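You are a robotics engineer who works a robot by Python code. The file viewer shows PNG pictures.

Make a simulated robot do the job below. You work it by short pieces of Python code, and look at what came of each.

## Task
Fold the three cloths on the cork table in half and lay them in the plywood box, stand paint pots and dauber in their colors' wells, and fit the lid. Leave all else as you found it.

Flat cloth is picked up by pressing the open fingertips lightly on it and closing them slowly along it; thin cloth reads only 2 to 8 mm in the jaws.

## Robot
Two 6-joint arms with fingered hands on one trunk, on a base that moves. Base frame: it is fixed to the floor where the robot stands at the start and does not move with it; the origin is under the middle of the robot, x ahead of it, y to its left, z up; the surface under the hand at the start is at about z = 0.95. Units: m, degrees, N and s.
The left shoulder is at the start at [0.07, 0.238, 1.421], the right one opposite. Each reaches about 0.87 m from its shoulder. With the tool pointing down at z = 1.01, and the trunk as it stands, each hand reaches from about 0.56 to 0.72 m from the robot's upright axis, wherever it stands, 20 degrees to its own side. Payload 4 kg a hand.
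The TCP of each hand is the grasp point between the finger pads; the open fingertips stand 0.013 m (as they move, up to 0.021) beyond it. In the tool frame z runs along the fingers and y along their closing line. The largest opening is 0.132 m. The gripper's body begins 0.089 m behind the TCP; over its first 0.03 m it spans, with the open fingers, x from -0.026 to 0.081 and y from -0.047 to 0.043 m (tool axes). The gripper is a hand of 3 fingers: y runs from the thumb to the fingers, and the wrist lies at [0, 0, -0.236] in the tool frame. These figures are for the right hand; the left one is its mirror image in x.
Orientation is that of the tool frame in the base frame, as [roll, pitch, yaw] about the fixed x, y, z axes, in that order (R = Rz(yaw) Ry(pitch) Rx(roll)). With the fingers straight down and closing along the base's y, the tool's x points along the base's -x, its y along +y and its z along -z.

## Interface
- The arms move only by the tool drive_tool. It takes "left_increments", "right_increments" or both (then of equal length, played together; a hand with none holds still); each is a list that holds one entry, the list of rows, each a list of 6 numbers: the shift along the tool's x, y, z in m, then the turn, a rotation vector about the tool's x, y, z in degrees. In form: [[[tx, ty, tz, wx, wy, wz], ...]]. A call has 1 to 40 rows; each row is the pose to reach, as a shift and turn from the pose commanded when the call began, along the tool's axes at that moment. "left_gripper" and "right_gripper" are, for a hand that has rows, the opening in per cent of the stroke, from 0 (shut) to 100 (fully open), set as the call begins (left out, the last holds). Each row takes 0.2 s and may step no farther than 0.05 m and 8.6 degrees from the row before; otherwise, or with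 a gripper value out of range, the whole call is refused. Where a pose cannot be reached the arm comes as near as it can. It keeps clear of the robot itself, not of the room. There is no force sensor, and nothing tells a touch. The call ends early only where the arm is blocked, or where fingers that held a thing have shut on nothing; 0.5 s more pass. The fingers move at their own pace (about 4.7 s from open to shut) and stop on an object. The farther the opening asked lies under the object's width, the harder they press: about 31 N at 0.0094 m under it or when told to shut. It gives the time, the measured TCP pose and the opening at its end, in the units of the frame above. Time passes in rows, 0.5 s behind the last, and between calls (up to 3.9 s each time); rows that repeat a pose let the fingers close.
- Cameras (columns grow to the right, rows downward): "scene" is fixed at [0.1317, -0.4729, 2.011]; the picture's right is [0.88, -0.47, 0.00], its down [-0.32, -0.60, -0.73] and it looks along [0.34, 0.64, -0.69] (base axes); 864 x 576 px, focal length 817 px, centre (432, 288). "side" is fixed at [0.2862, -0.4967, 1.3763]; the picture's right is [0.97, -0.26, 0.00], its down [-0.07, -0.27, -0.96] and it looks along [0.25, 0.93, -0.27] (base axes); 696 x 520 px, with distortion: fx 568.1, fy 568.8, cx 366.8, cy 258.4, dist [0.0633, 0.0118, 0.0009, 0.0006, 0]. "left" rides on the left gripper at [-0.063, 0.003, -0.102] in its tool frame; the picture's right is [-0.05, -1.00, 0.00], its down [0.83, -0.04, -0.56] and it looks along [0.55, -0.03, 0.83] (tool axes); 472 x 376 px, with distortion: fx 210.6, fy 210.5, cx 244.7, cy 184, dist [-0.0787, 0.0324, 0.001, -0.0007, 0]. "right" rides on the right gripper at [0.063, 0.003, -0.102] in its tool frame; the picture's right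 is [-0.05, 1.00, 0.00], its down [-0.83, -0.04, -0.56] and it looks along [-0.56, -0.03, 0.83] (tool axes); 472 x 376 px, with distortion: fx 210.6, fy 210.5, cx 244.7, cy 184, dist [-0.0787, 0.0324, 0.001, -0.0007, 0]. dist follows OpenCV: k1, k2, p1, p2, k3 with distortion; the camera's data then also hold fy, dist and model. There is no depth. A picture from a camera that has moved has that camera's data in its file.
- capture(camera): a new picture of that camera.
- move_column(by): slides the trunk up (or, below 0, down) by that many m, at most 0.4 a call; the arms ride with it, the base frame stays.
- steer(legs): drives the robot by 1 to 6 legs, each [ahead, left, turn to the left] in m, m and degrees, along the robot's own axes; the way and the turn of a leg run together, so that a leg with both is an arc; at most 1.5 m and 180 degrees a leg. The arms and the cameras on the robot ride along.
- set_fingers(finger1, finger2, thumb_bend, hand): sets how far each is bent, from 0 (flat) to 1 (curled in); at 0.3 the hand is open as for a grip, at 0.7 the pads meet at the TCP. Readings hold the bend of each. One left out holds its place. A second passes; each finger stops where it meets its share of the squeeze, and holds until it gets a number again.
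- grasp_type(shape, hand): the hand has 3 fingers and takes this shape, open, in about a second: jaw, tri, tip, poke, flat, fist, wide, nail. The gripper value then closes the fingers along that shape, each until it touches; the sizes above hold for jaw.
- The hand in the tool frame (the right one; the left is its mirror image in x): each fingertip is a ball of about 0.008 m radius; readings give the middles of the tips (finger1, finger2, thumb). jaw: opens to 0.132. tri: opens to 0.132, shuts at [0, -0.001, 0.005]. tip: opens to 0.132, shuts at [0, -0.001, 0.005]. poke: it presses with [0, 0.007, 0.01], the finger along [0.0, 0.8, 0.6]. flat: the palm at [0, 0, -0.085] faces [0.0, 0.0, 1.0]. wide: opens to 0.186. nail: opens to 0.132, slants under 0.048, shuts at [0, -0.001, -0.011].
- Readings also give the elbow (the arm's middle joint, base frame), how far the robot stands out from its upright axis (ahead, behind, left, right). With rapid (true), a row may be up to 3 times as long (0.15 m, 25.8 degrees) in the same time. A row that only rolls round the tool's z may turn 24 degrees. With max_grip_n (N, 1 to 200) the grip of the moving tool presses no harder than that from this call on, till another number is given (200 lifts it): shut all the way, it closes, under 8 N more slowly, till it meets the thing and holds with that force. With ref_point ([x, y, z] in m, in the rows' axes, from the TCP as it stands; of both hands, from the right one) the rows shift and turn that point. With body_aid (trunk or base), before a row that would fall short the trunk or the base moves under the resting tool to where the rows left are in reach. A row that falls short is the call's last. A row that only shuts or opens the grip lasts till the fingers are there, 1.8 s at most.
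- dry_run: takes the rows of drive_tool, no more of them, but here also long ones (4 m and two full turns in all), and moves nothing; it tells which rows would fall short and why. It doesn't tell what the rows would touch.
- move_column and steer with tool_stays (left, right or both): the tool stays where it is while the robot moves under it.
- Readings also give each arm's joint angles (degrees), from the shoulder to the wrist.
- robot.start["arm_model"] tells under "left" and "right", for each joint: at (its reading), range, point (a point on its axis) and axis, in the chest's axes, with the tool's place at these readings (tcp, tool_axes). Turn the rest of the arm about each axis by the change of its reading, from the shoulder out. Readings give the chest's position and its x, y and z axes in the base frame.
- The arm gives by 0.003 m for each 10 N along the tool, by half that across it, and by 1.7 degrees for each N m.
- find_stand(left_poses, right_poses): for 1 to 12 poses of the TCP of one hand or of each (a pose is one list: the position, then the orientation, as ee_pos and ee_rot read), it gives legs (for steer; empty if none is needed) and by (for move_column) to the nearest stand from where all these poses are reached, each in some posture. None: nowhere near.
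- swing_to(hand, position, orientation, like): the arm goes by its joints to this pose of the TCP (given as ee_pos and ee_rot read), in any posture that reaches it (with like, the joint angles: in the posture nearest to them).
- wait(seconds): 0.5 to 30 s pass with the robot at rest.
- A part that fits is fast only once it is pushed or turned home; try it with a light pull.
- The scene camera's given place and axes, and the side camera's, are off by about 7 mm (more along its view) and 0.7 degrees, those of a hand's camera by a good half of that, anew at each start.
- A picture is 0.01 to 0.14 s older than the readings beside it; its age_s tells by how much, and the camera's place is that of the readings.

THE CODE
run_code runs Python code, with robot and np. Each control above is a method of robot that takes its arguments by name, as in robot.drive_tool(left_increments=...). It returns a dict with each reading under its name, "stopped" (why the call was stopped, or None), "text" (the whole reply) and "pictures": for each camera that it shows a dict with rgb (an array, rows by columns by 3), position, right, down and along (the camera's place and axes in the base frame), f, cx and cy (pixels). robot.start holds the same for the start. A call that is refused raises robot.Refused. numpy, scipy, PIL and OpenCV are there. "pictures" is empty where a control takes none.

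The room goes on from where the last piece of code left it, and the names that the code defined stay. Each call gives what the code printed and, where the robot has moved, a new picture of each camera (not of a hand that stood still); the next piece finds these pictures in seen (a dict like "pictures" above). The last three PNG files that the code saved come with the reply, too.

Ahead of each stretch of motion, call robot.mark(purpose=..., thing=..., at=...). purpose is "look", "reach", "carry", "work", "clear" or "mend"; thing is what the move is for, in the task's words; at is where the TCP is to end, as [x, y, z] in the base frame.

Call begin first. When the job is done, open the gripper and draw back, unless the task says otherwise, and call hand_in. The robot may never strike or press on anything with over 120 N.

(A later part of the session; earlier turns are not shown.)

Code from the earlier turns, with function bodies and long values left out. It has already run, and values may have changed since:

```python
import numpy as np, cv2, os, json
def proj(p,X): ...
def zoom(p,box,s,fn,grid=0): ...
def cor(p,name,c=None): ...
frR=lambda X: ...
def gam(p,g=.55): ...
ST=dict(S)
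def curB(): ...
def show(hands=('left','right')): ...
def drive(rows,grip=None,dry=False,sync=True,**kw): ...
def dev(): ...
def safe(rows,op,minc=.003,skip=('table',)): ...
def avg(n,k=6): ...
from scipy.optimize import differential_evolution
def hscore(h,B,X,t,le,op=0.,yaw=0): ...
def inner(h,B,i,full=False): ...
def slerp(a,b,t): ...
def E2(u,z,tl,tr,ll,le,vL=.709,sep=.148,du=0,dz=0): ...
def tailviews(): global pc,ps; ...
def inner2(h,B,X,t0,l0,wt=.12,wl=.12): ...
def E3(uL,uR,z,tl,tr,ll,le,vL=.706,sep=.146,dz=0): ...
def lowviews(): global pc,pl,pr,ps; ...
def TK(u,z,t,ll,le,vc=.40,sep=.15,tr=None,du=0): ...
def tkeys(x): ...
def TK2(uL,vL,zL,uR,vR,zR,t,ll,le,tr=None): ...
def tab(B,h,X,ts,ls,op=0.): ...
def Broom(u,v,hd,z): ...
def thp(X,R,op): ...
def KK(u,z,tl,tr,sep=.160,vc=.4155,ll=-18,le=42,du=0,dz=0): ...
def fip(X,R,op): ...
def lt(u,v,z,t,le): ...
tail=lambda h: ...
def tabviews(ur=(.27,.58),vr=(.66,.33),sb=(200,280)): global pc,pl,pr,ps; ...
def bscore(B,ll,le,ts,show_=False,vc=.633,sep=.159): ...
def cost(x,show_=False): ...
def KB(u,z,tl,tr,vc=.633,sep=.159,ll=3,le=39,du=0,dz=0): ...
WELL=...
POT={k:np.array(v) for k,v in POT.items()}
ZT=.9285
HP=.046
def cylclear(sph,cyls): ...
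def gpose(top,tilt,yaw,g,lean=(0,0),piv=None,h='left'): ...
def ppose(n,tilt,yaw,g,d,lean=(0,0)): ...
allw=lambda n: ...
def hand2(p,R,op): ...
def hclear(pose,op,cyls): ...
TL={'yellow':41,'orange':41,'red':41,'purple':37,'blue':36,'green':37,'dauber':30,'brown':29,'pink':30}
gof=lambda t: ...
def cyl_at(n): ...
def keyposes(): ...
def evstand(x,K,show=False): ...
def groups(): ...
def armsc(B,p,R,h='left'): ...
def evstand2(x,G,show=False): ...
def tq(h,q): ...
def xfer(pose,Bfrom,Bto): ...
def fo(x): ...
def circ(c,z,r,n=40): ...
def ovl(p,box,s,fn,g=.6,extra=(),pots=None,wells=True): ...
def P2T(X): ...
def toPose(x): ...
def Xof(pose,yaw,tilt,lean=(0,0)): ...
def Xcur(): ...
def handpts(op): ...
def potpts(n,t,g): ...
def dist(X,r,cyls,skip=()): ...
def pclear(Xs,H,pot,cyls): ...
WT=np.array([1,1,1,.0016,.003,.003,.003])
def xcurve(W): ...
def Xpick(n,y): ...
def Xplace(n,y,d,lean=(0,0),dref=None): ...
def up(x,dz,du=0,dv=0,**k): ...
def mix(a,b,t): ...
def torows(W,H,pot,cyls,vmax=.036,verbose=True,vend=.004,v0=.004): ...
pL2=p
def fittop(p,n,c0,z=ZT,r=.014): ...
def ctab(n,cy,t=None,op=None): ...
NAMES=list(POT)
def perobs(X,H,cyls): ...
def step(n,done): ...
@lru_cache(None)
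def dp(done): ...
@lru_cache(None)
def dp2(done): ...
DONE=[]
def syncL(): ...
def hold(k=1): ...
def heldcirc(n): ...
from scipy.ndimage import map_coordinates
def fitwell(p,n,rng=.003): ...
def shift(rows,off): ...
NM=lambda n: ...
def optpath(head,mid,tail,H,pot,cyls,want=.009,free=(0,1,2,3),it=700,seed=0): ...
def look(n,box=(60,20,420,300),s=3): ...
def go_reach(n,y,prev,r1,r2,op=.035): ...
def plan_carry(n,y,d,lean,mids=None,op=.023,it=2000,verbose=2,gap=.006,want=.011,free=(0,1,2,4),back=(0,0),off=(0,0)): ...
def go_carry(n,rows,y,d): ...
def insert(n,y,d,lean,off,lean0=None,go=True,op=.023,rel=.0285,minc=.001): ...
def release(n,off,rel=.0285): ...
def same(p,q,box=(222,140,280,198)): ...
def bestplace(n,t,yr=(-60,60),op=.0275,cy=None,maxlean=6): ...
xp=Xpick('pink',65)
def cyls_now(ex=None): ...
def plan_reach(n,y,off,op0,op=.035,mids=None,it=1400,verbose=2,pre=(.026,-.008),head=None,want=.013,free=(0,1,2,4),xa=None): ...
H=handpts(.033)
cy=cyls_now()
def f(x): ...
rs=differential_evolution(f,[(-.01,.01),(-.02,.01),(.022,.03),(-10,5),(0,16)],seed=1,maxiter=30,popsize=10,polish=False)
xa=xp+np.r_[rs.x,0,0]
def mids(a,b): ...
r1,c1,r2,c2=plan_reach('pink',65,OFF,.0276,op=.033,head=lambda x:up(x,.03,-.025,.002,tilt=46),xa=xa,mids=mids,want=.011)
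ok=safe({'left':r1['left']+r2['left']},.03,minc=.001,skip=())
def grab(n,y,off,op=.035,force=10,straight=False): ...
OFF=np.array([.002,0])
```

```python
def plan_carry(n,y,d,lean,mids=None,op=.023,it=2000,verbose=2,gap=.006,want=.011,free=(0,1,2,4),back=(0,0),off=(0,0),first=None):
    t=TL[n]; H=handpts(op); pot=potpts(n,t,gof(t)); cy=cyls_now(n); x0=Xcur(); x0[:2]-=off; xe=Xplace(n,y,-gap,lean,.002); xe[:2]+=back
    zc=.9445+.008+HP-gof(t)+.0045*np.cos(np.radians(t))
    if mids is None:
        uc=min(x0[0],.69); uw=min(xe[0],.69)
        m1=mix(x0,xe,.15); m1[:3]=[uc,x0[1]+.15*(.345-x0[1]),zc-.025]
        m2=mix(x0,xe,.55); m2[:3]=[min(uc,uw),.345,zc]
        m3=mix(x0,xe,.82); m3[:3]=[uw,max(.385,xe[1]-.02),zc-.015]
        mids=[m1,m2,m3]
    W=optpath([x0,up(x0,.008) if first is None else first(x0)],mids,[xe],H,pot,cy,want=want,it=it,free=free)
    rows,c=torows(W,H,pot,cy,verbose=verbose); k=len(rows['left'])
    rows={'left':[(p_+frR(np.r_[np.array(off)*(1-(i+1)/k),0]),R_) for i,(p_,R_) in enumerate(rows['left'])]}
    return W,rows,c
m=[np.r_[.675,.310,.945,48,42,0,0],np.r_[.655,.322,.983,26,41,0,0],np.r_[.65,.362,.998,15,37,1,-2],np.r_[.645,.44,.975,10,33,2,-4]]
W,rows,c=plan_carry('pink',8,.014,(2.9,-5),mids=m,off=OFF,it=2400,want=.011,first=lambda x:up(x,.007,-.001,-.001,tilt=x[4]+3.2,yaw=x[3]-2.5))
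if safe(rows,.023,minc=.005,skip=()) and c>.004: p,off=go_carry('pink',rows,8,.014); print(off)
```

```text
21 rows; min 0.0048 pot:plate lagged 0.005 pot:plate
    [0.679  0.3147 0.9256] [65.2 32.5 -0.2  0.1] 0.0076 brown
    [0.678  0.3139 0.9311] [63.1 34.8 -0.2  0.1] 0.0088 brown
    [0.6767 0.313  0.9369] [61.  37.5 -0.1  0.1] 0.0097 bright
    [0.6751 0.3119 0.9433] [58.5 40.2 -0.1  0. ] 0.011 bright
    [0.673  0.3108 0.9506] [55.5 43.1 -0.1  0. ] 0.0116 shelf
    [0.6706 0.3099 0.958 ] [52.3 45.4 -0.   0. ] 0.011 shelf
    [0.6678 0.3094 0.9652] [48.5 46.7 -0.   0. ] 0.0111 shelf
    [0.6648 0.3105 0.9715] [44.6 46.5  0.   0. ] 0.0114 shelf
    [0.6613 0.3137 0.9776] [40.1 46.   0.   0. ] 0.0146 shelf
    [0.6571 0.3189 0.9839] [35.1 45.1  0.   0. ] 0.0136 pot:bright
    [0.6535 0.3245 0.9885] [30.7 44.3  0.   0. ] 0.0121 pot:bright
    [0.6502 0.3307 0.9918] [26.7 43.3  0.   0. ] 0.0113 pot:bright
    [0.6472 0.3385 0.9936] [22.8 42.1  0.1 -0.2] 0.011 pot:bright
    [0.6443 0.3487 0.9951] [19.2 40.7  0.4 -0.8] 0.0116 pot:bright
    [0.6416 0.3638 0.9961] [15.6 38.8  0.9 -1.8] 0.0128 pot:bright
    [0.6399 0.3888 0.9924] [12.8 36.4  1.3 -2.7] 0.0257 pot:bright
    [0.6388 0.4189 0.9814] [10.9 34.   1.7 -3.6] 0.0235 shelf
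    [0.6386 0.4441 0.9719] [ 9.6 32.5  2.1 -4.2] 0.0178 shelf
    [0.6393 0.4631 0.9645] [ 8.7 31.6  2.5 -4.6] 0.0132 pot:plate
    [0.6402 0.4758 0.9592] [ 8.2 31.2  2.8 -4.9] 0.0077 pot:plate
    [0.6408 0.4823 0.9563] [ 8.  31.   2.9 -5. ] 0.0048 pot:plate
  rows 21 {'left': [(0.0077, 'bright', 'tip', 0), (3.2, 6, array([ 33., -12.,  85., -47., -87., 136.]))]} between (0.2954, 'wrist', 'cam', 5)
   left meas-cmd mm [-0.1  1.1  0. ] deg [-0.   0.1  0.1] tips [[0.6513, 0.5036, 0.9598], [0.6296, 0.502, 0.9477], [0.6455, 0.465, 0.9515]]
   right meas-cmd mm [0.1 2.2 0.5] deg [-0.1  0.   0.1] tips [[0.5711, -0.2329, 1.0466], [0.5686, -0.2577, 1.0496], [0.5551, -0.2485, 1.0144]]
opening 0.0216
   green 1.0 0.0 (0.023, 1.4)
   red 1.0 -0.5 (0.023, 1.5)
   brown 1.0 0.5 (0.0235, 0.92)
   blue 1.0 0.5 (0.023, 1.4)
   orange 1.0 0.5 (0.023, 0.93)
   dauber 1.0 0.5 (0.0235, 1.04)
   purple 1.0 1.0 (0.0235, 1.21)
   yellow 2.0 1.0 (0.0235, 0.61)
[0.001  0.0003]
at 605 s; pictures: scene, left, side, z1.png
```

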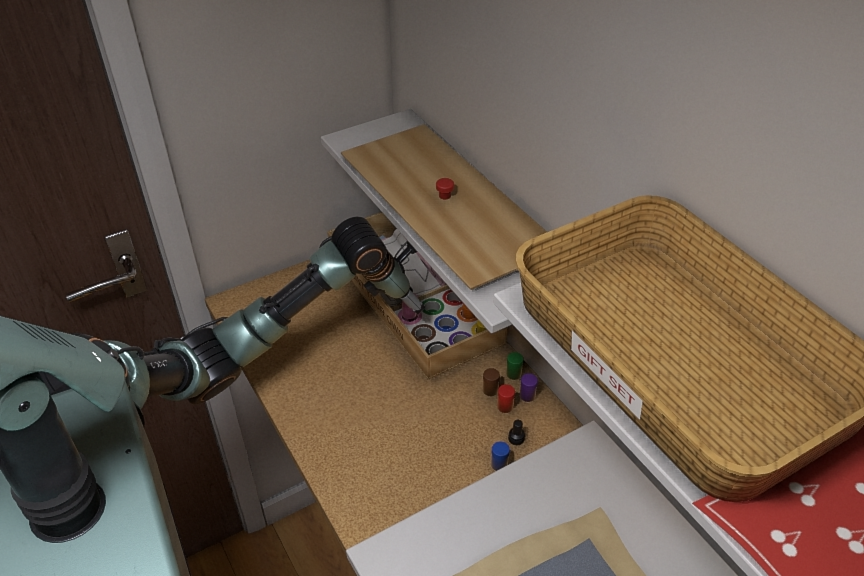

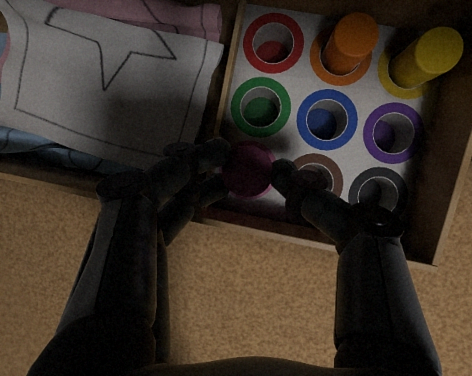

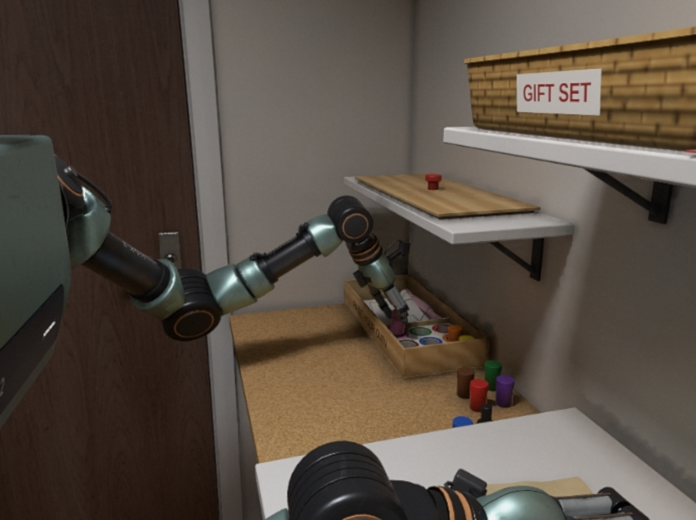

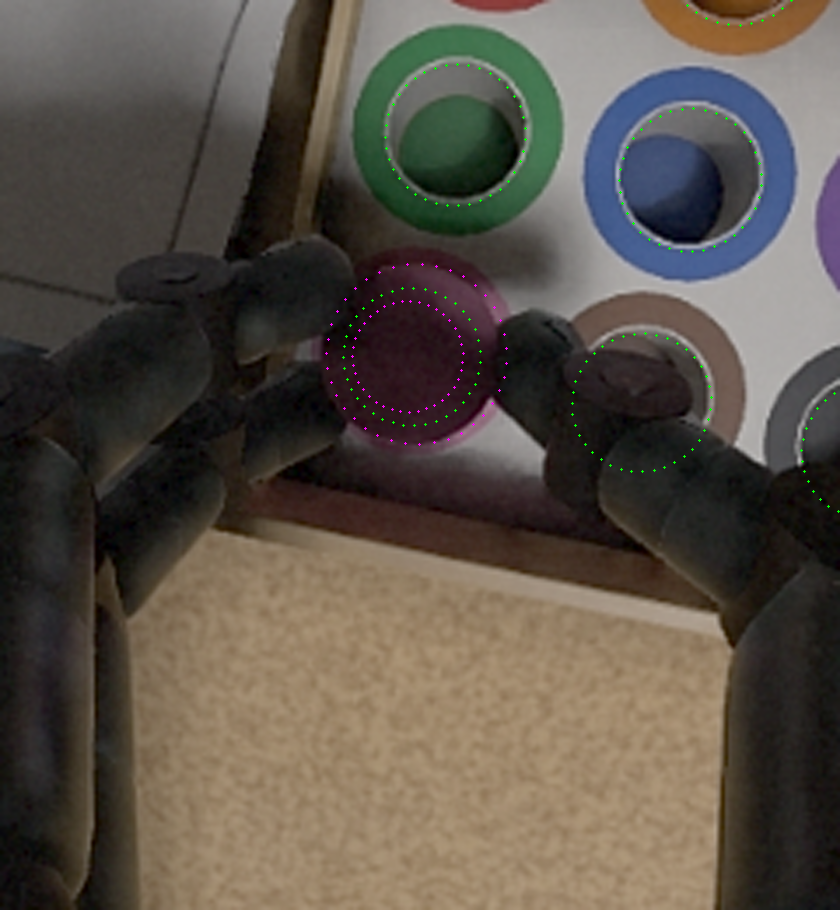

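```python
n='pink'
s=cor(avg('side',8),'side'); ovl(s,(370,295,450,360),10,'z1.png',extra=heldcirc(n),pots=[],wells=True,g=.5)
s=cor(avg('scene',6),'scene'); ovl(s,(375,275,455,345),10,'z2.png',extra=heldcirc(n),pots=[],wells=True,g=.5)
ovl(p,(200,130,300,215),8,'z3.png',extra=heldcirc(n),pots=[],g=.4)
```

```text
at 605 s; pictures: z1.png, z2.png, z3.png
```

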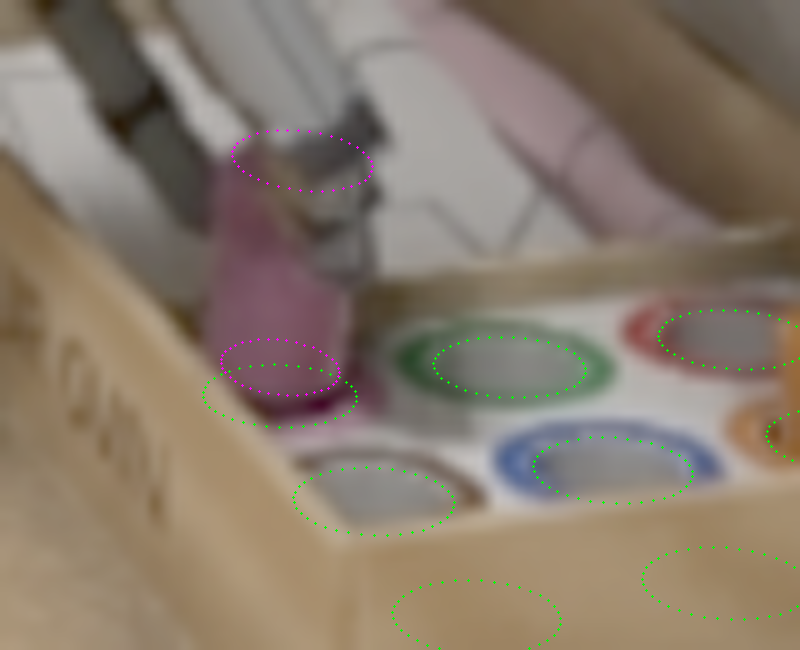

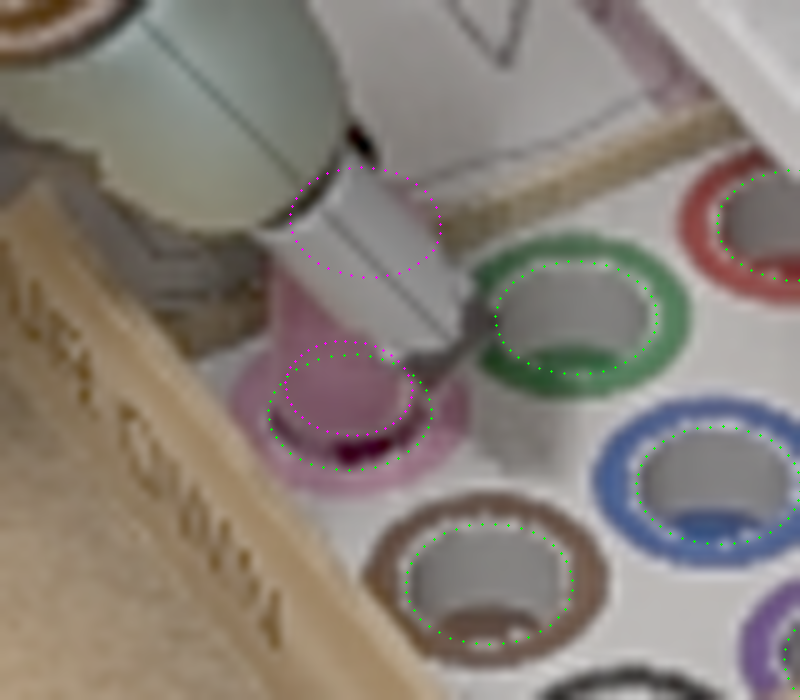

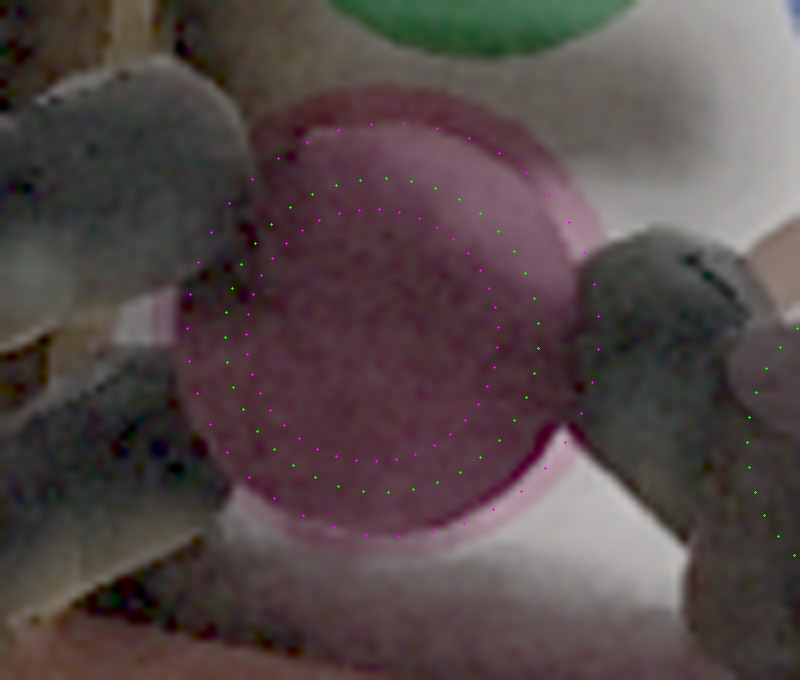

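```python
def inhand(p,n):
    """top-circle offset in the hand picture (px) against the model"""
    im=np.log(cv2.GaussianBlur(p['rgb'].astype(np.float32),(0,0),.6)+8); uv=proj(p,heldcirc(n)[0]); c=uv.mean(0); d=(uv-c)/np.linalg.norm(uv-c,axis=1)[:,None]
    def sc(o):
        A=[np.array([map_coordinates(im[...,k],[(uv+o+s*d)[:,1],(uv+o+s*d)[:,0]],order=1) for k in range(3)]) for s in(-1.5,1.5)]
        return np.sqrt(np.linalg.norm(A[0]-A[1],axis=0)).mean()
    G=[(sc(np.array([a,b])),a,b) for a in np.arange(-7,7.1,.5) for b in np.arange(-7,7.1,.5)]; return np.array(max(G)[1:])
i0=inhand(p,'pink'); off=np.array([.001,.0001])
ok,pa=insert('pink',8,.0138,(2.9,-5),off); i1=inhand(pa,'pink'); print(ok,i0,i1)
if ok and np.abs(i0-i1).max()<2: release('pink',off)
```

```text
3 rows; min 0.0021 bfront lagged 0.0023 bfront
    [0.6406 0.4828 0.95  ] [ 8.  31.   2.9 -5. ] 0.0118 bfront
    [0.6403 0.4833 0.9416] [ 8.  31.   2.9 -5. ] 0.0054 bfront
    [0.6401 0.4835 0.9365] [ 8.  31.   2.9 -5. ] 0.0021 bfront
open (array([0.002]), ['bfront'])
  rows 3 {'left': [(0.0028, 'bdiv', 'tip', 2), (23.6, 0, array([ 29.,  32.,  90.,  22., -91.,  98.]))]} between (0.336, 'sh', 'sh', 0)
dev [-0.1 -0.8  0.3] opening 0.0216
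True [-2.  0.] [-1.5  0. ]
opening 0.0278
at 607 s; pictures: scene, left, side, z1.png, z2.png
```

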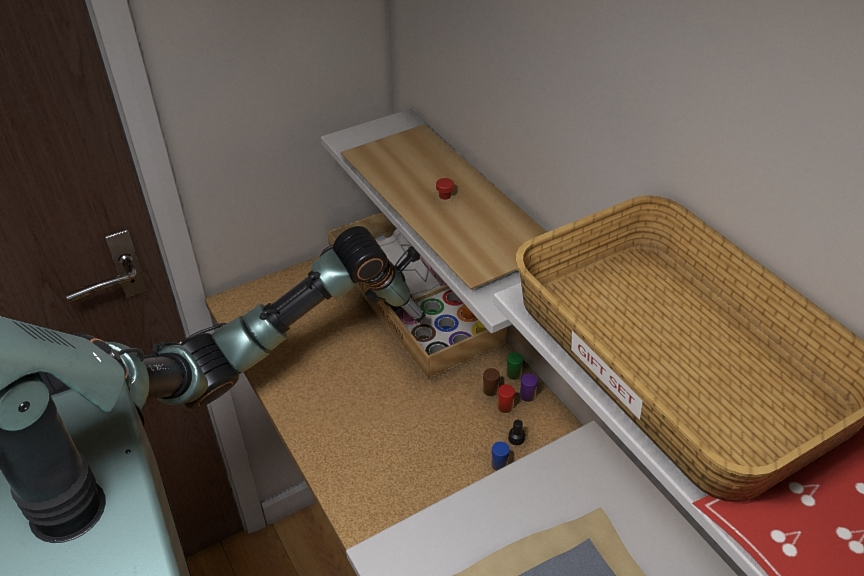

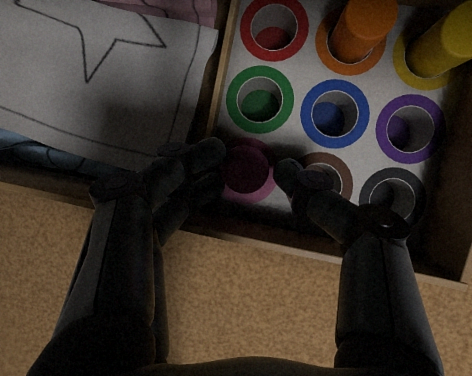

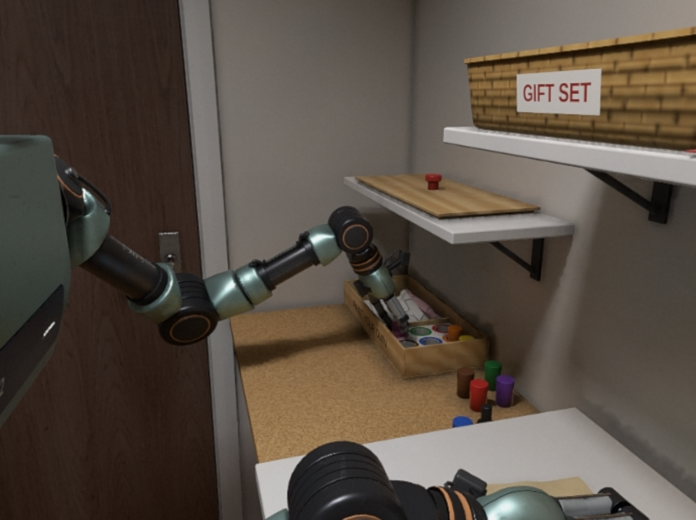

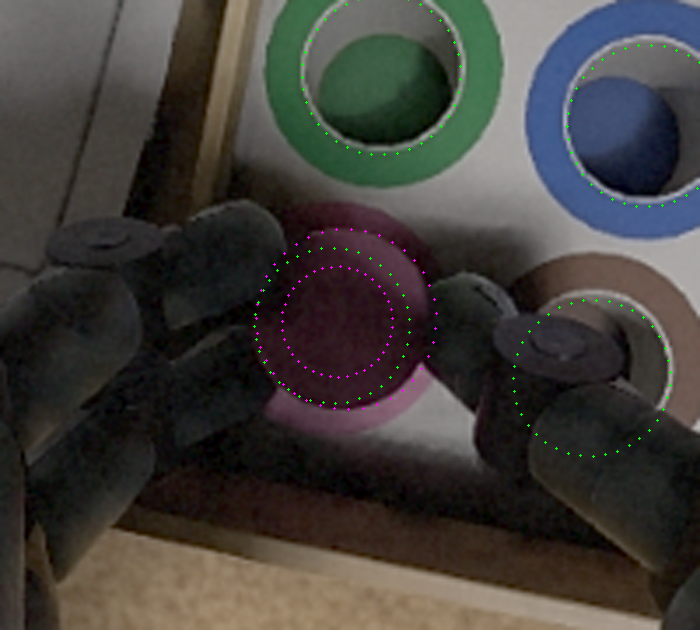

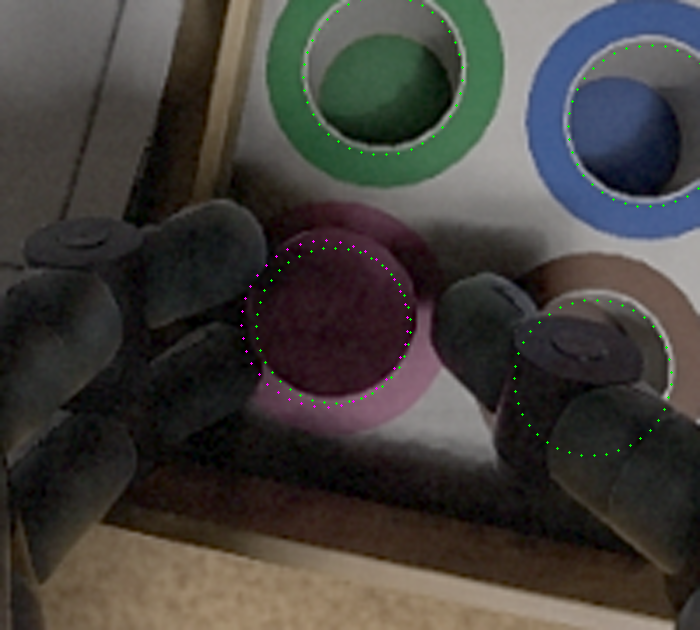

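```python
OFF=off; n='dauber'
for t in (24,27,30): print(t,bestplace('dauber',t,op=.017,maxlean=4))
for t in (24,27,30):
    H=handpts(.026); cy=cyls_now(n); Y=np.arange(-45,0,5); X=np.array([Xof(gpose([*POT[n],ZT],t,y,gof(t)),y,t) for y in Y]); c,nm=pclear(X,H,None,cy)
    print(t,[(int(y),round(float(a)*1000,1),b,round(float(armsc(curB(),*toPose(x))[0]),0)) for y,a,b,x in zip(Y,c,nm,X)])
zoom(gam(pL2['rgb']) if False else pL2,(335,60,425,140),10,'z1.png')
```

```text
24 [-15.8233  -2.2231   3.3296   0.0032]
27 [-33.8626  -2.9434   2.7028   0.0107]
30 [-32.994   -0.0811   3.9997   0.0149]
24 [(-45, -1.6, 'shelf', 16.0), (-40, -1.6, 'shelf', 18.0), (-35, -1.6, 'shelf', 18.0), (-30, -1.6, 'shelf', 19.0), (-25, -1.6, 'shelf', 19.0), (-20, -1.3, 'shelf', 19.0), (-15, -0.8, 'shelf', 17.0), (-10, -0.1, 'shelf', 13.0), (-5, 0.5, 'shelf', 10.0)]
27 [(-45, 3.9, 'shelf', 19.0), (-40, 3.9, 'shelf', 20.0), (-35, 3.9, 'shelf', 20.0), (-30, 4.3, 'shelf', 21.0), (-25, 5.2, 'shelf', 21.0), (-20, 6.5, 'shelf', 20.0), (-15, 7.9, 'shelf', 15.0), (-10, 9.2, 'shelf', 10.0), (-5, 10.3, 'shelf', 6.0)]
30 [(-45, 3.1, 'blue', 21.0), (-40, 3.4, 'blue', 22.0), (-35, 4.2, 'blue', 23.0), (-30, 5.4, 'blue', 23.0), (-25, 7.1, 'blue', 24.0), (-20, 9.3, 'blue', 18.0), (-15, 11.7, 'blue', 13.0), (-10, 14.3, 'blue', 8.0), (-5, 15.7, 'white', 3.0)]
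at 607 s; pictures: z1.png
```

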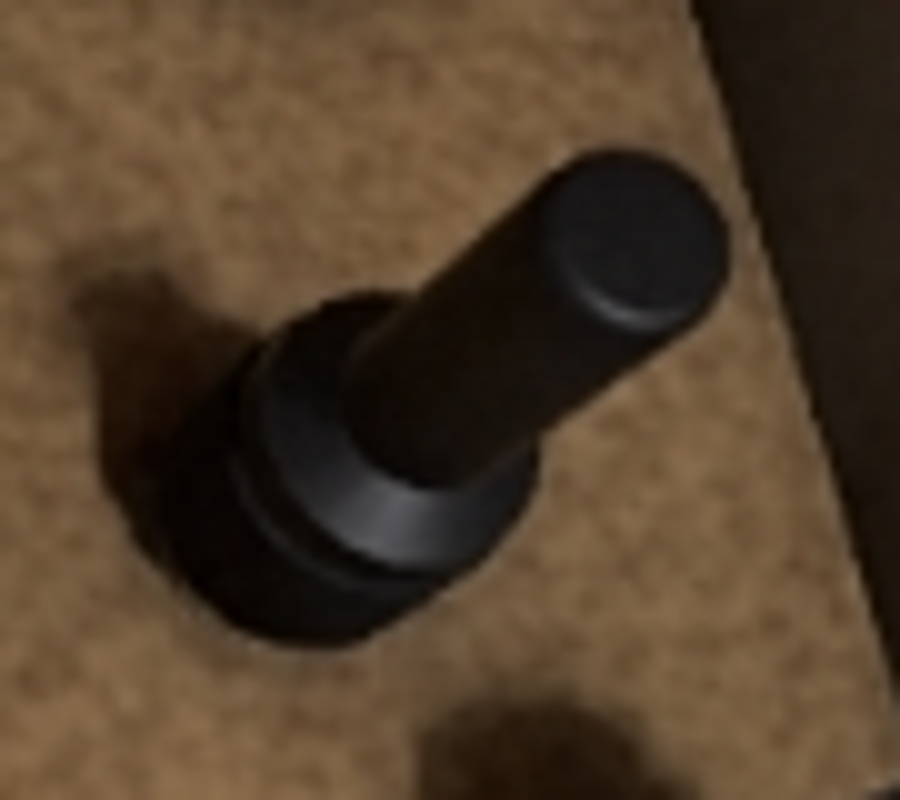

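```python
def prepick(n,y,op,want=.011):
    xp=Xpick(n,y); H=handpts(op); cy=cyls_now(); c0=pclear(xp,H,None,cy)[0][0]
    def f(x):
        xa=xp+np.r_[x[:3],0,x[3],0,0]; X=np.array([mix(xp,xa,t) for t in np.linspace(0,1,9)]); c=pclear(X,H,None,cy)[0]
        return -min(c[-1],want)-2*min(c.min(),c0-.0003)+.03*np.linalg.norm(x*WT[[0,1,2,4]])
    rs=differential_evolution(f,[(-.02,.01),(-.02,.02),(.022,.028),(0,14)],seed=1,maxiter=25,popsize=10,polish=False); x=rs.x; xa=xp+np.r_[x[:3],0,x[3],0,0]
    print('prepick',x.round(4),pclear(np.array([mix(xp,xa,t) for t in np.linspace(0,1,9)]),H,None,cy)[0].round(4)); return xa
def gmids(a,b,z=.98):
    m1=mix(a,b,.33); m1[0]=min(m1[0],.69); m1[2]=z; m1[4]+=3; m2=mix(a,b,.72); m2[0]=min(m2[0],.70); m2[2]=z-.012; m2[4]+=3; return [m1,m2]
xa=prepick('dauber',-20,.024)
r1,c1,r2,c2=plan_reach('dauber',-20,OFF,.0278,op=.0278,head=lambda x:up(x,.028,-.002,-.006,tilt=x[4]+3),xa=xa,mids=gmids,verbose=2)
ok=safe({'left':r1['left']+r2['left']},.028,minc=.001,skip=())
if ok and c1>-.001 and c2>.007: p=go_reach('dauber',-20,'pink',r1,r2,op=.024); show()
```

```text
prepick [-0.009   0.0047  0.0224  1.7587] [0.0056 0.0055 0.0054 0.0054 0.0055 0.0062 0.0074 0.0091 0.0111]
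4 rows; min -0.0017 pinkW lagged -0.0017 pinkW
    [0.6389 0.4839 0.9431] [ 8.1 29.4  0.8 -5.4] -0.0003 pinkW
    [0.6384 0.4837 0.9495] [ 8.1 30.   0.8 -5.4] 0.0011 pinkW
    [0.6381 0.4816 0.9564] [ 8.1 30.8  0.8 -5.4] 0.0049 pinkW
    [0.638  0.4769 0.9652] [ 8.1 31.7  0.8 -5.4] 0.0122 pinkW
13 rows; min 0.0117 shelf lagged 0.0118 shelf
    [0.6383 0.4649 0.9675] [ 7.  31.8  0.7 -5.2] 0.0142 pinkW
    [0.6387 0.4438 0.9709] [ 5.  32.   0.7 -4.8] 0.0194 pinkW
    [0.639  0.4135 0.9743] [ 2.3 32.1  0.6 -4.3] 0.0248 shelf
    [0.6391 0.3804 0.9759] [-0.5 32.3  0.5 -3.7] 0.0195 bright
    [0.639  0.3501 0.9757] [-3.1 32.5  0.5 -3.2] 0.0204 bright
    [0.6386 0.3249 0.9747] [-5.1 32.6  0.4 -2.9] 0.0147 bright
    [0.638 0.297 0.973] [-7.3 32.7  0.3 -2.4] 0.0267 shelf
    [0.6374 0.2629 0.9701] [-10.1  32.8   0.3  -1.9] 0.0266 shelf
    [0.6375 0.2307 0.9662] [-13.1  32.8   0.2  -1.3] 0.0254 shelf
    [0.6409 0.2055 0.9599] [-15.7  32.6   0.1  -0.8] 0.0207 shelf
    [0.6456 0.1875 0.9532] [-17.8  32.2   0.1  -0.4] 0.0159 shelf
    [0.6494 0.1757 0.9479] [-19.2  31.9   0.   -0.1] 0.0127 dauber
    [0.6515 0.1698 0.9448] [-20.   31.8  -0.   -0. ] 0.0117 shelf
  rows 17 {'left': [(0.0059, 'bdiv', 'tip', 0), (6.0, 16, array([ 31.,  -8.,  93.,  -0., -93.,  77.]))]} between (0.3131, 'finger', 'cam', 16)
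at 607 s; pictures: scene, side
```

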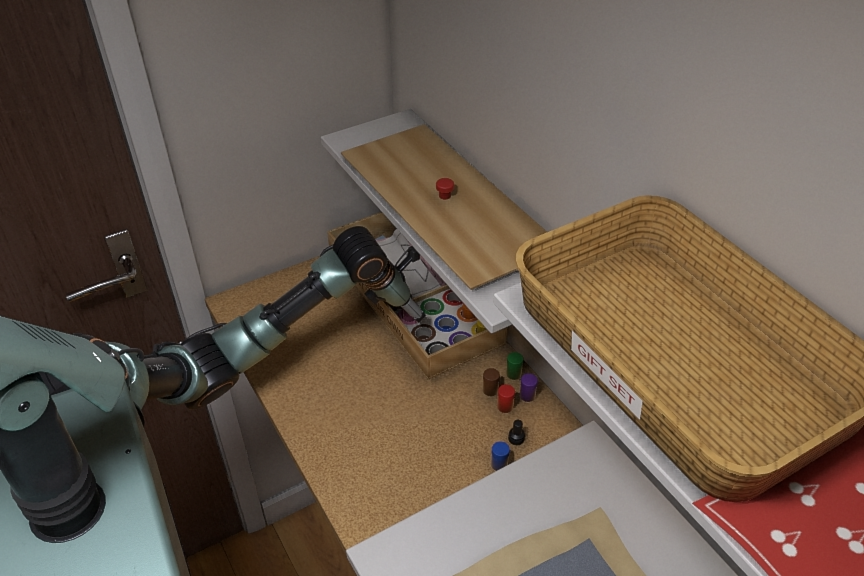

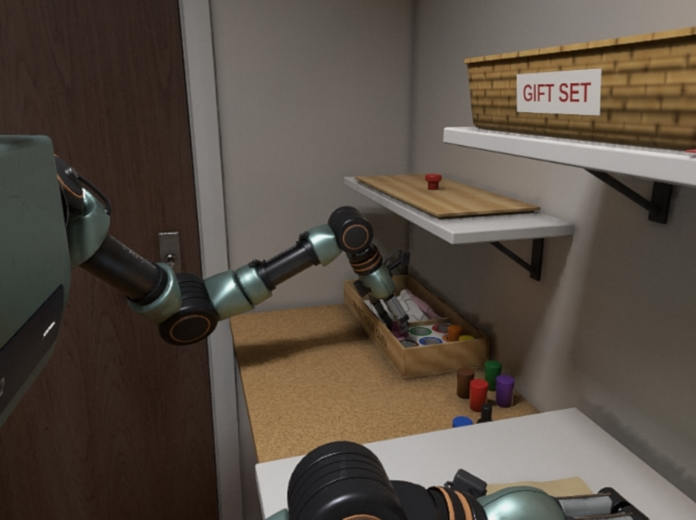

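```python
p=go_reach('dauber',-20,'pink',r1,r2,op=.024); show()
```

```text
left meas-cmd mm [-1.8 -0.3 -0.2] deg [ 0.1  0.1 -0.2] tips [[0.6696, 0.1841, 0.9464], [0.6495, 0.1901, 0.9339], [0.6439, 0.1487, 0.9416]]
   right meas-cmd mm [-0.   1.2  0.3] deg [-0.  -0.   0.1] tips [[0.571, -0.234, 1.0464], [0.5684, -0.2587, 1.0494], [0.555, -0.2495, 1.0142]]
   green [ 0.5 -2. ] 0.85
   brown [ 1.5 -1.5] 0.87
   red [ 1.5 -1. ] 0.73
   purple [ 0.5 -1. ] 0.76
   blue [ 1.  -0.5] 0.61
   dauber [ 2. -1.] 1.04
t 611.2 stopped None base [-0.0184, 0.0629, -2.5] chest [-0.018   0.0639 -2.2006  1.2495]
  left room [0.6498 0.1694 0.9446] z-axis [ 0.492 -0.181 -0.852] y-axis [0.345 0.938 0.   ] open 0.025 q [ 30.9  -8.1  93.6   0.  -93.8  76.6] tips [[-0.0125, 0.0206, 0.0056], [0.0119, 0.0193, 0.0053], [0.0002, -0.0215, 0.0034]]
  right room [ 0.5586 -0.2473  1.0332] z-axis [ 0.923 -0.113 -0.368] y-axis [0.376 0.063 0.924] open 0.0211 q [  4.1   6.7 127.7   0.7 -63.3   0.4] tips [[0.0129, 0.0177, 0.005], [-0.0121, 0.0179, 0.0044], [-0.0005, -0.0191, 0.0039]]
at 611 s; pictures: scene, left, side, z1.png
```

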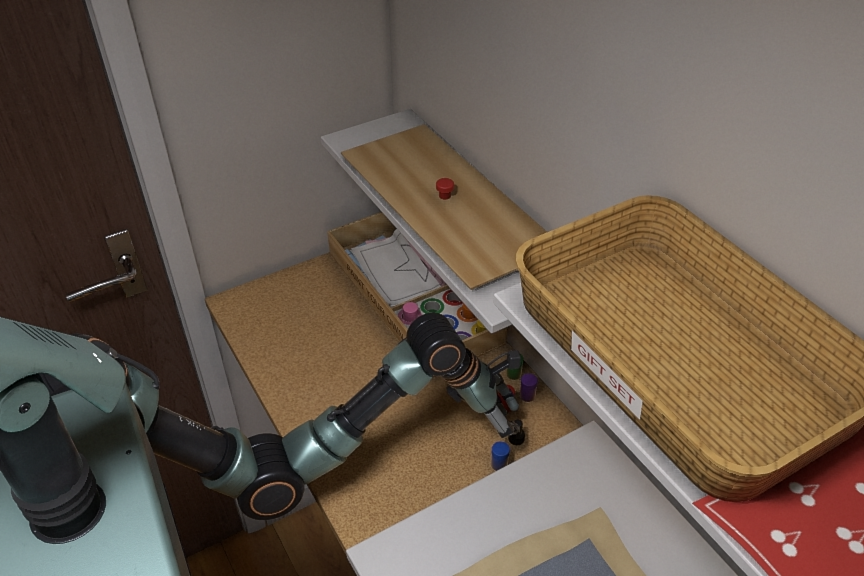

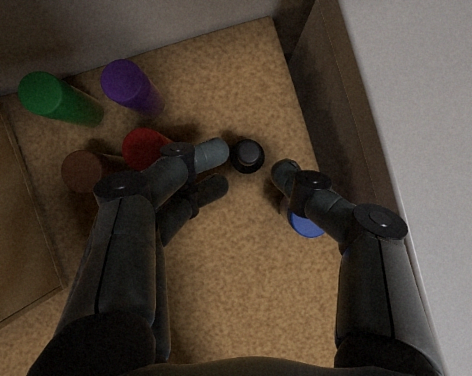

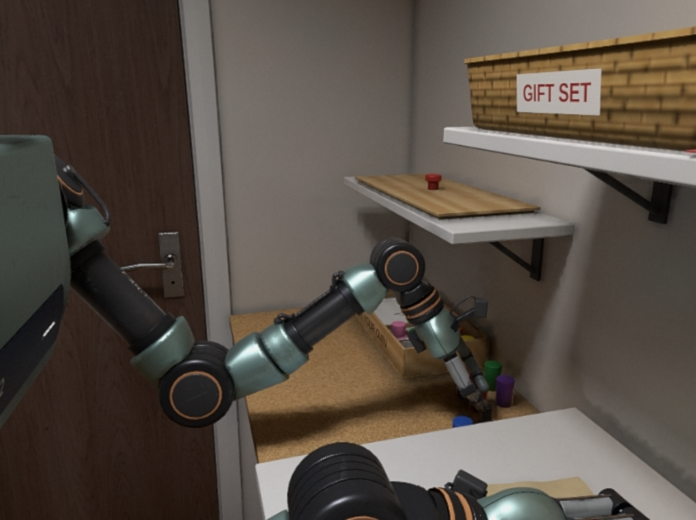

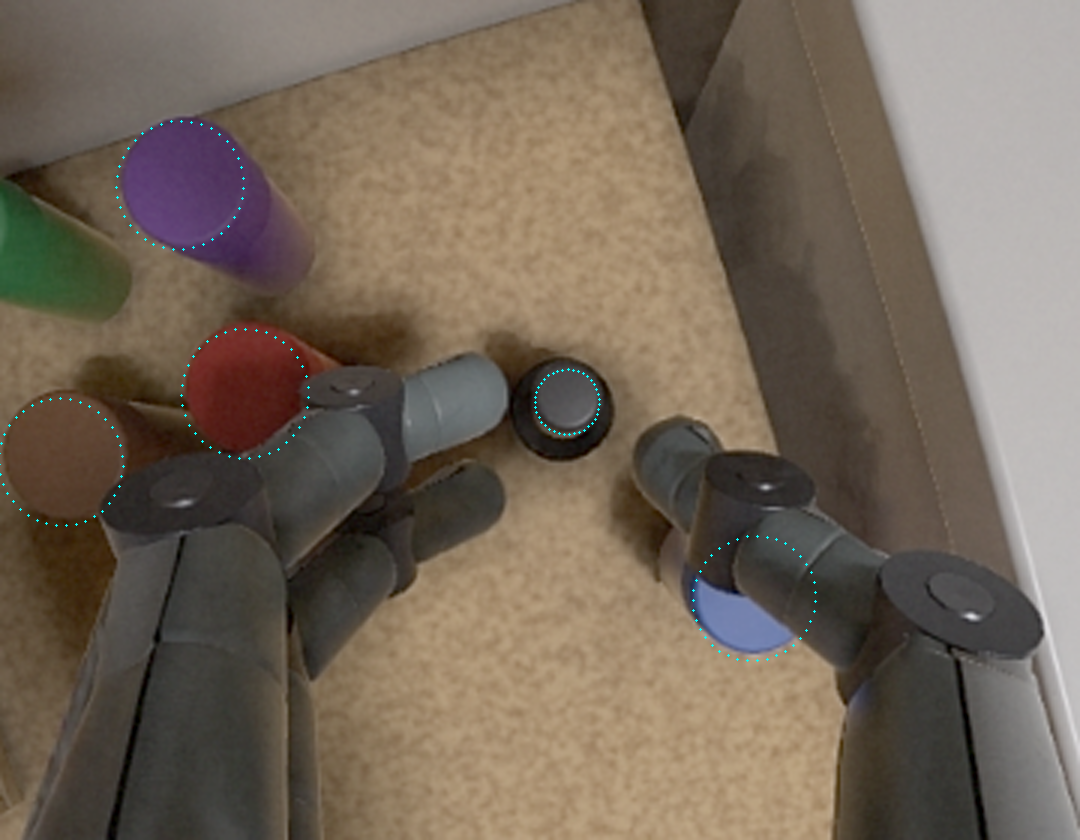

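```python
OFF=np.array([.0007,-.0009])
if grab('dauber',-20,OFF,op=.025,force=8,straight=True):
    show(); n='dauber'
    s=cor(avg('side',8),'side'); ovl(s,(450,370,520,430),10,'z2.png',extra=heldcirc(n),pots=[],wells=False,g=.5)
    s=cor(avg('scene',6),'scene'); ovl(s,(480,395,550,460),10,'z3.png',extra=heldcirc(n),pots=[],wells=False,g=.5)
```

```text
3 rows; min 0.0055 dauber lagged 0.0055 dauber
    [0.6527 0.1687 0.9375] [-20.1  31.1  -0.   -0. ] 0.0078 dauber
    [0.6578 0.1663 0.9276] [-20.   30.4  -0.   -0. ] 0.0056 dauber
    [0.6605 0.1651 0.9224] [-20.  30.  -0.  -0.] 0.0061 dauber
  rows 3 {'left': [(0.0213, 'table', 'tip', 2), (6.1, 1, array([ 32.,  -8.,  89.,  -1., -91.,  77.]))]} between (0.3151, 'wrist', 'cam', 2)
   left meas-cmd mm [ 0.2  0.7 -0.4] deg [ 0.  -0.4 -0.2] tips [[0.6776, 0.1709, 0.9234], [0.6578, 0.1779, 0.9106], [0.6592, 0.1522, 0.918]]
   right meas-cmd mm [0.1 1.2 0.2] deg [-0.  -0.   0.1] tips [[0.5711, -0.234, 1.0463], [0.5685, -0.2587, 1.0493], [0.5551, -0.2495, 1.0141]]
opening 0.0078
t 613.8 stopped None base [-0.0184, 0.0629, -2.5] chest [-0.018   0.0638 -2.2006  1.2495]
  left room [0.6614 0.1649 0.922 ] z-axis [ 0.476 -0.172 -0.863] y-axis [0.345 0.938 0.003] open 0.0078 q [ 31.9  -8.2  87.9  -0.5 -90.2  76.7] tips [[-0.012, 0.0112, 0.0055], [0.0125, 0.0109, 0.0059], [0.0, -0.0127, 0.0046]]
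  right room [ 0.5587 -0.2473  1.0331] z-axis [ 0.923 -0.113 -0.368] y-axis [0.376 0.063 0.924] open 0.0211 q [  4.1   6.7 127.7   0.7 -63.3   0.4] tips [[0.0129, 0.0177, 0.005], [-0.0121, 0.0179, 0.0044], [-0.0005, -0.0191, 0.0039]]
at 614 s; pictures: scene, left, side, z1.png, z2.png, z3.png
```

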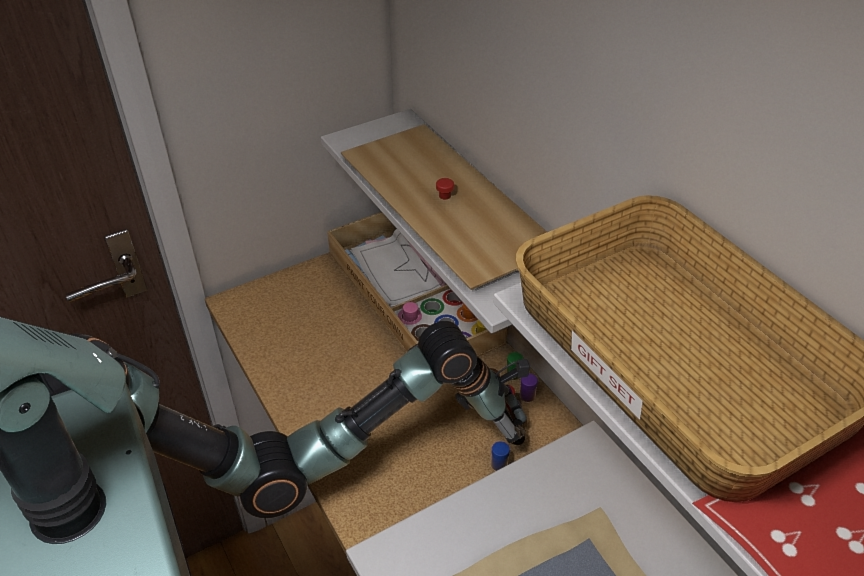

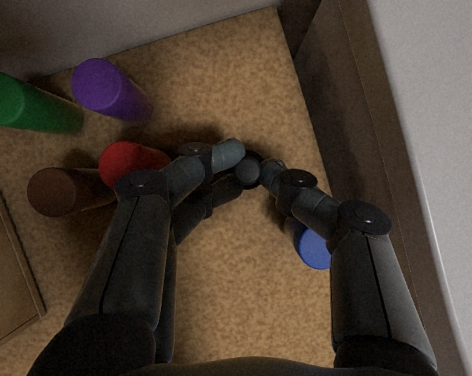

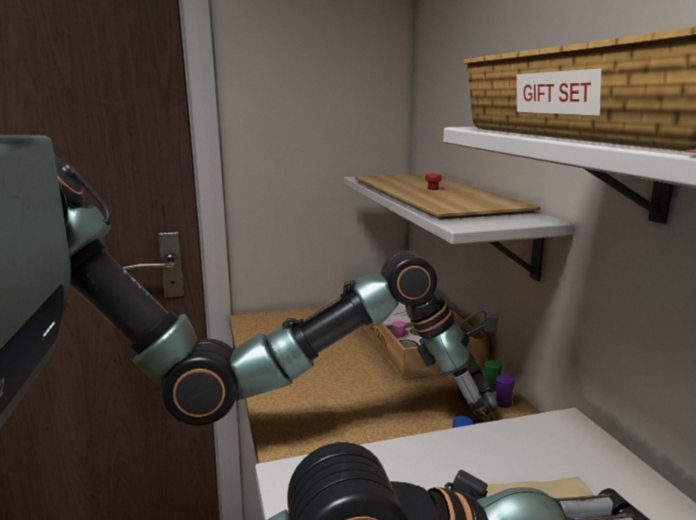

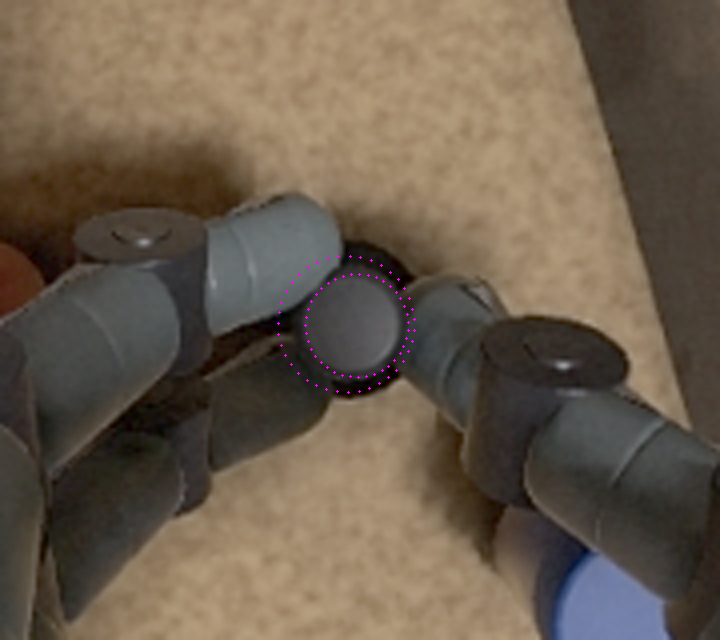

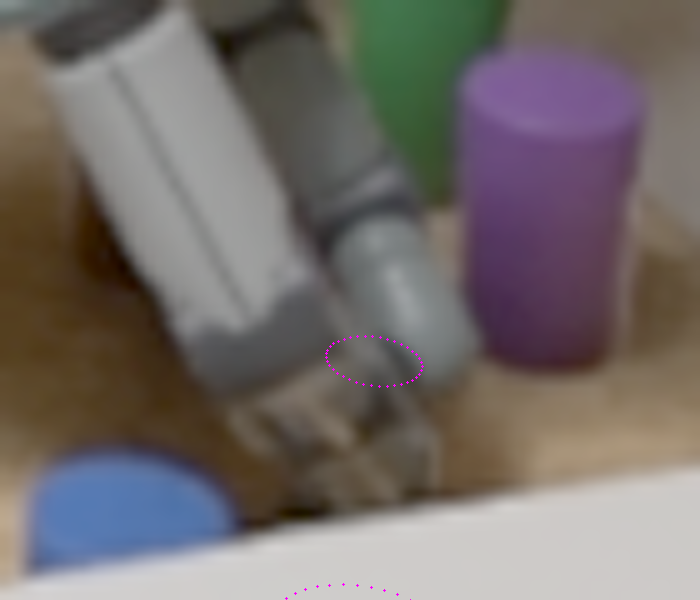

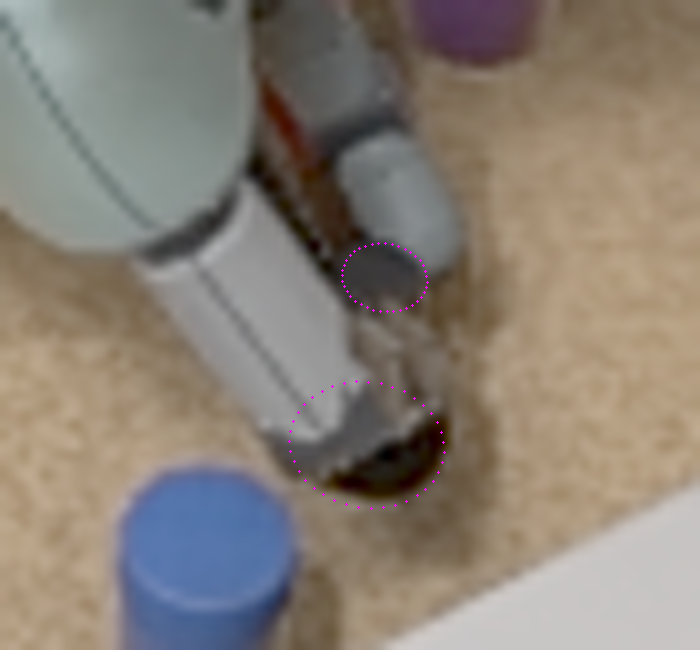

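```python
m=[np.r_[.645,.19,.96,-22,35,0,.5],np.r_[.632,.32,.995,-27,36,0,2],np.r_[.636,.375,.99,-31,36,0,3]]
W,rows,c=plan_carry('dauber',-33,.015,(0,3.5),mids=m,off=OFF,op=.008,it=2400,want=.012,gap=.009,first=lambda x:up(x,.008,-.001,0,tilt=x[4]+1))
if safe(rows,.008,minc=.004,skip=()) and c>.004:
    p,off=go_carry('dauber',rows,-33,.015); print(off); n='dauber'
    s=cor(avg('side',8),'side'); ovl(s,(380,305,460,370),10,'z2.png',extra=heldcirc(n),pots=[],wells=True,g=.5)
    s=cor(avg('scene',6),'scene'); ovl(s,(400,305,480,375),10,'z3.png',extra=heldcirc(n),pots=[],wells=True,g=.5)
```

```text
16 rows; min -0.001 shelf lagged -0.0009 shelf
    [0.6596 0.1659 0.9306] [-20.2  31.5  -0.1  -0.2] 0.0149 shelf
    [0.654  0.1759 0.9445] [-21.2  32.6  -0.    0.2] 0.0127 shelf
    [0.6485 0.1925 0.9563] [-22.3  33.1   0.    0.6] 0.0121 shelf
    [0.645  0.2114 0.9642] [-23.   33.2   0.    0.8] 0.0124 shelf
    [0.6421 0.2314 0.9708] [-23.5  33.3   0.    1. ] 0.0125 pot:red
    [0.6392 0.2542 0.9774] [-24.1  33.3   0.    1.2] 0.0155 shelf
    [0.6362 0.2807 0.9839] [-24.8  33.4   0.    1.4] 0.0178 shelf
    [0.6337 0.3088 0.9896] [-25.7  33.4   0.    1.6] 0.0195 shelf
    [0.6324 0.3315 0.9925] [-26.7  33.4   0.    1.9] 0.013 pot:bright
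    [0.6324 0.3484 0.9922] [-28.   33.4   0.    2.3] 0.0085 pot:bright
    [0.6328 0.3626 0.99  ] [-29.8  33.1   0.    2.7] 0.007 pot:bright
    [0.6336 0.3733 0.986 ] [-31.3  32.6   0.    3.1] 0.0042 pot:bright
    [0.6347 0.3787 0.9799] [-32.   32.    0.    3.2] 0.0051 pot:bright
    [0.6362 0.3827 0.972 ] [-32.5  31.2   0.    3.4] 0.0024 shelf
    [0.6374 0.3847 0.9656] [-32.8  30.6   0.    3.4] 0.0002 shelf
    [0.6385 0.3859 0.9596] [-33.   30.    0.    3.5] -0.001 shelf
  rows 16 {'left': [(0.0127, 'bright', 'tip', 15), (6.0, 0, array([ 31.,  -8.,  90.,  -0., -91.,  77.]))]} between (0.3158, 'palm', 'cam', 0)
at 614 s; pictures: scene, side
```

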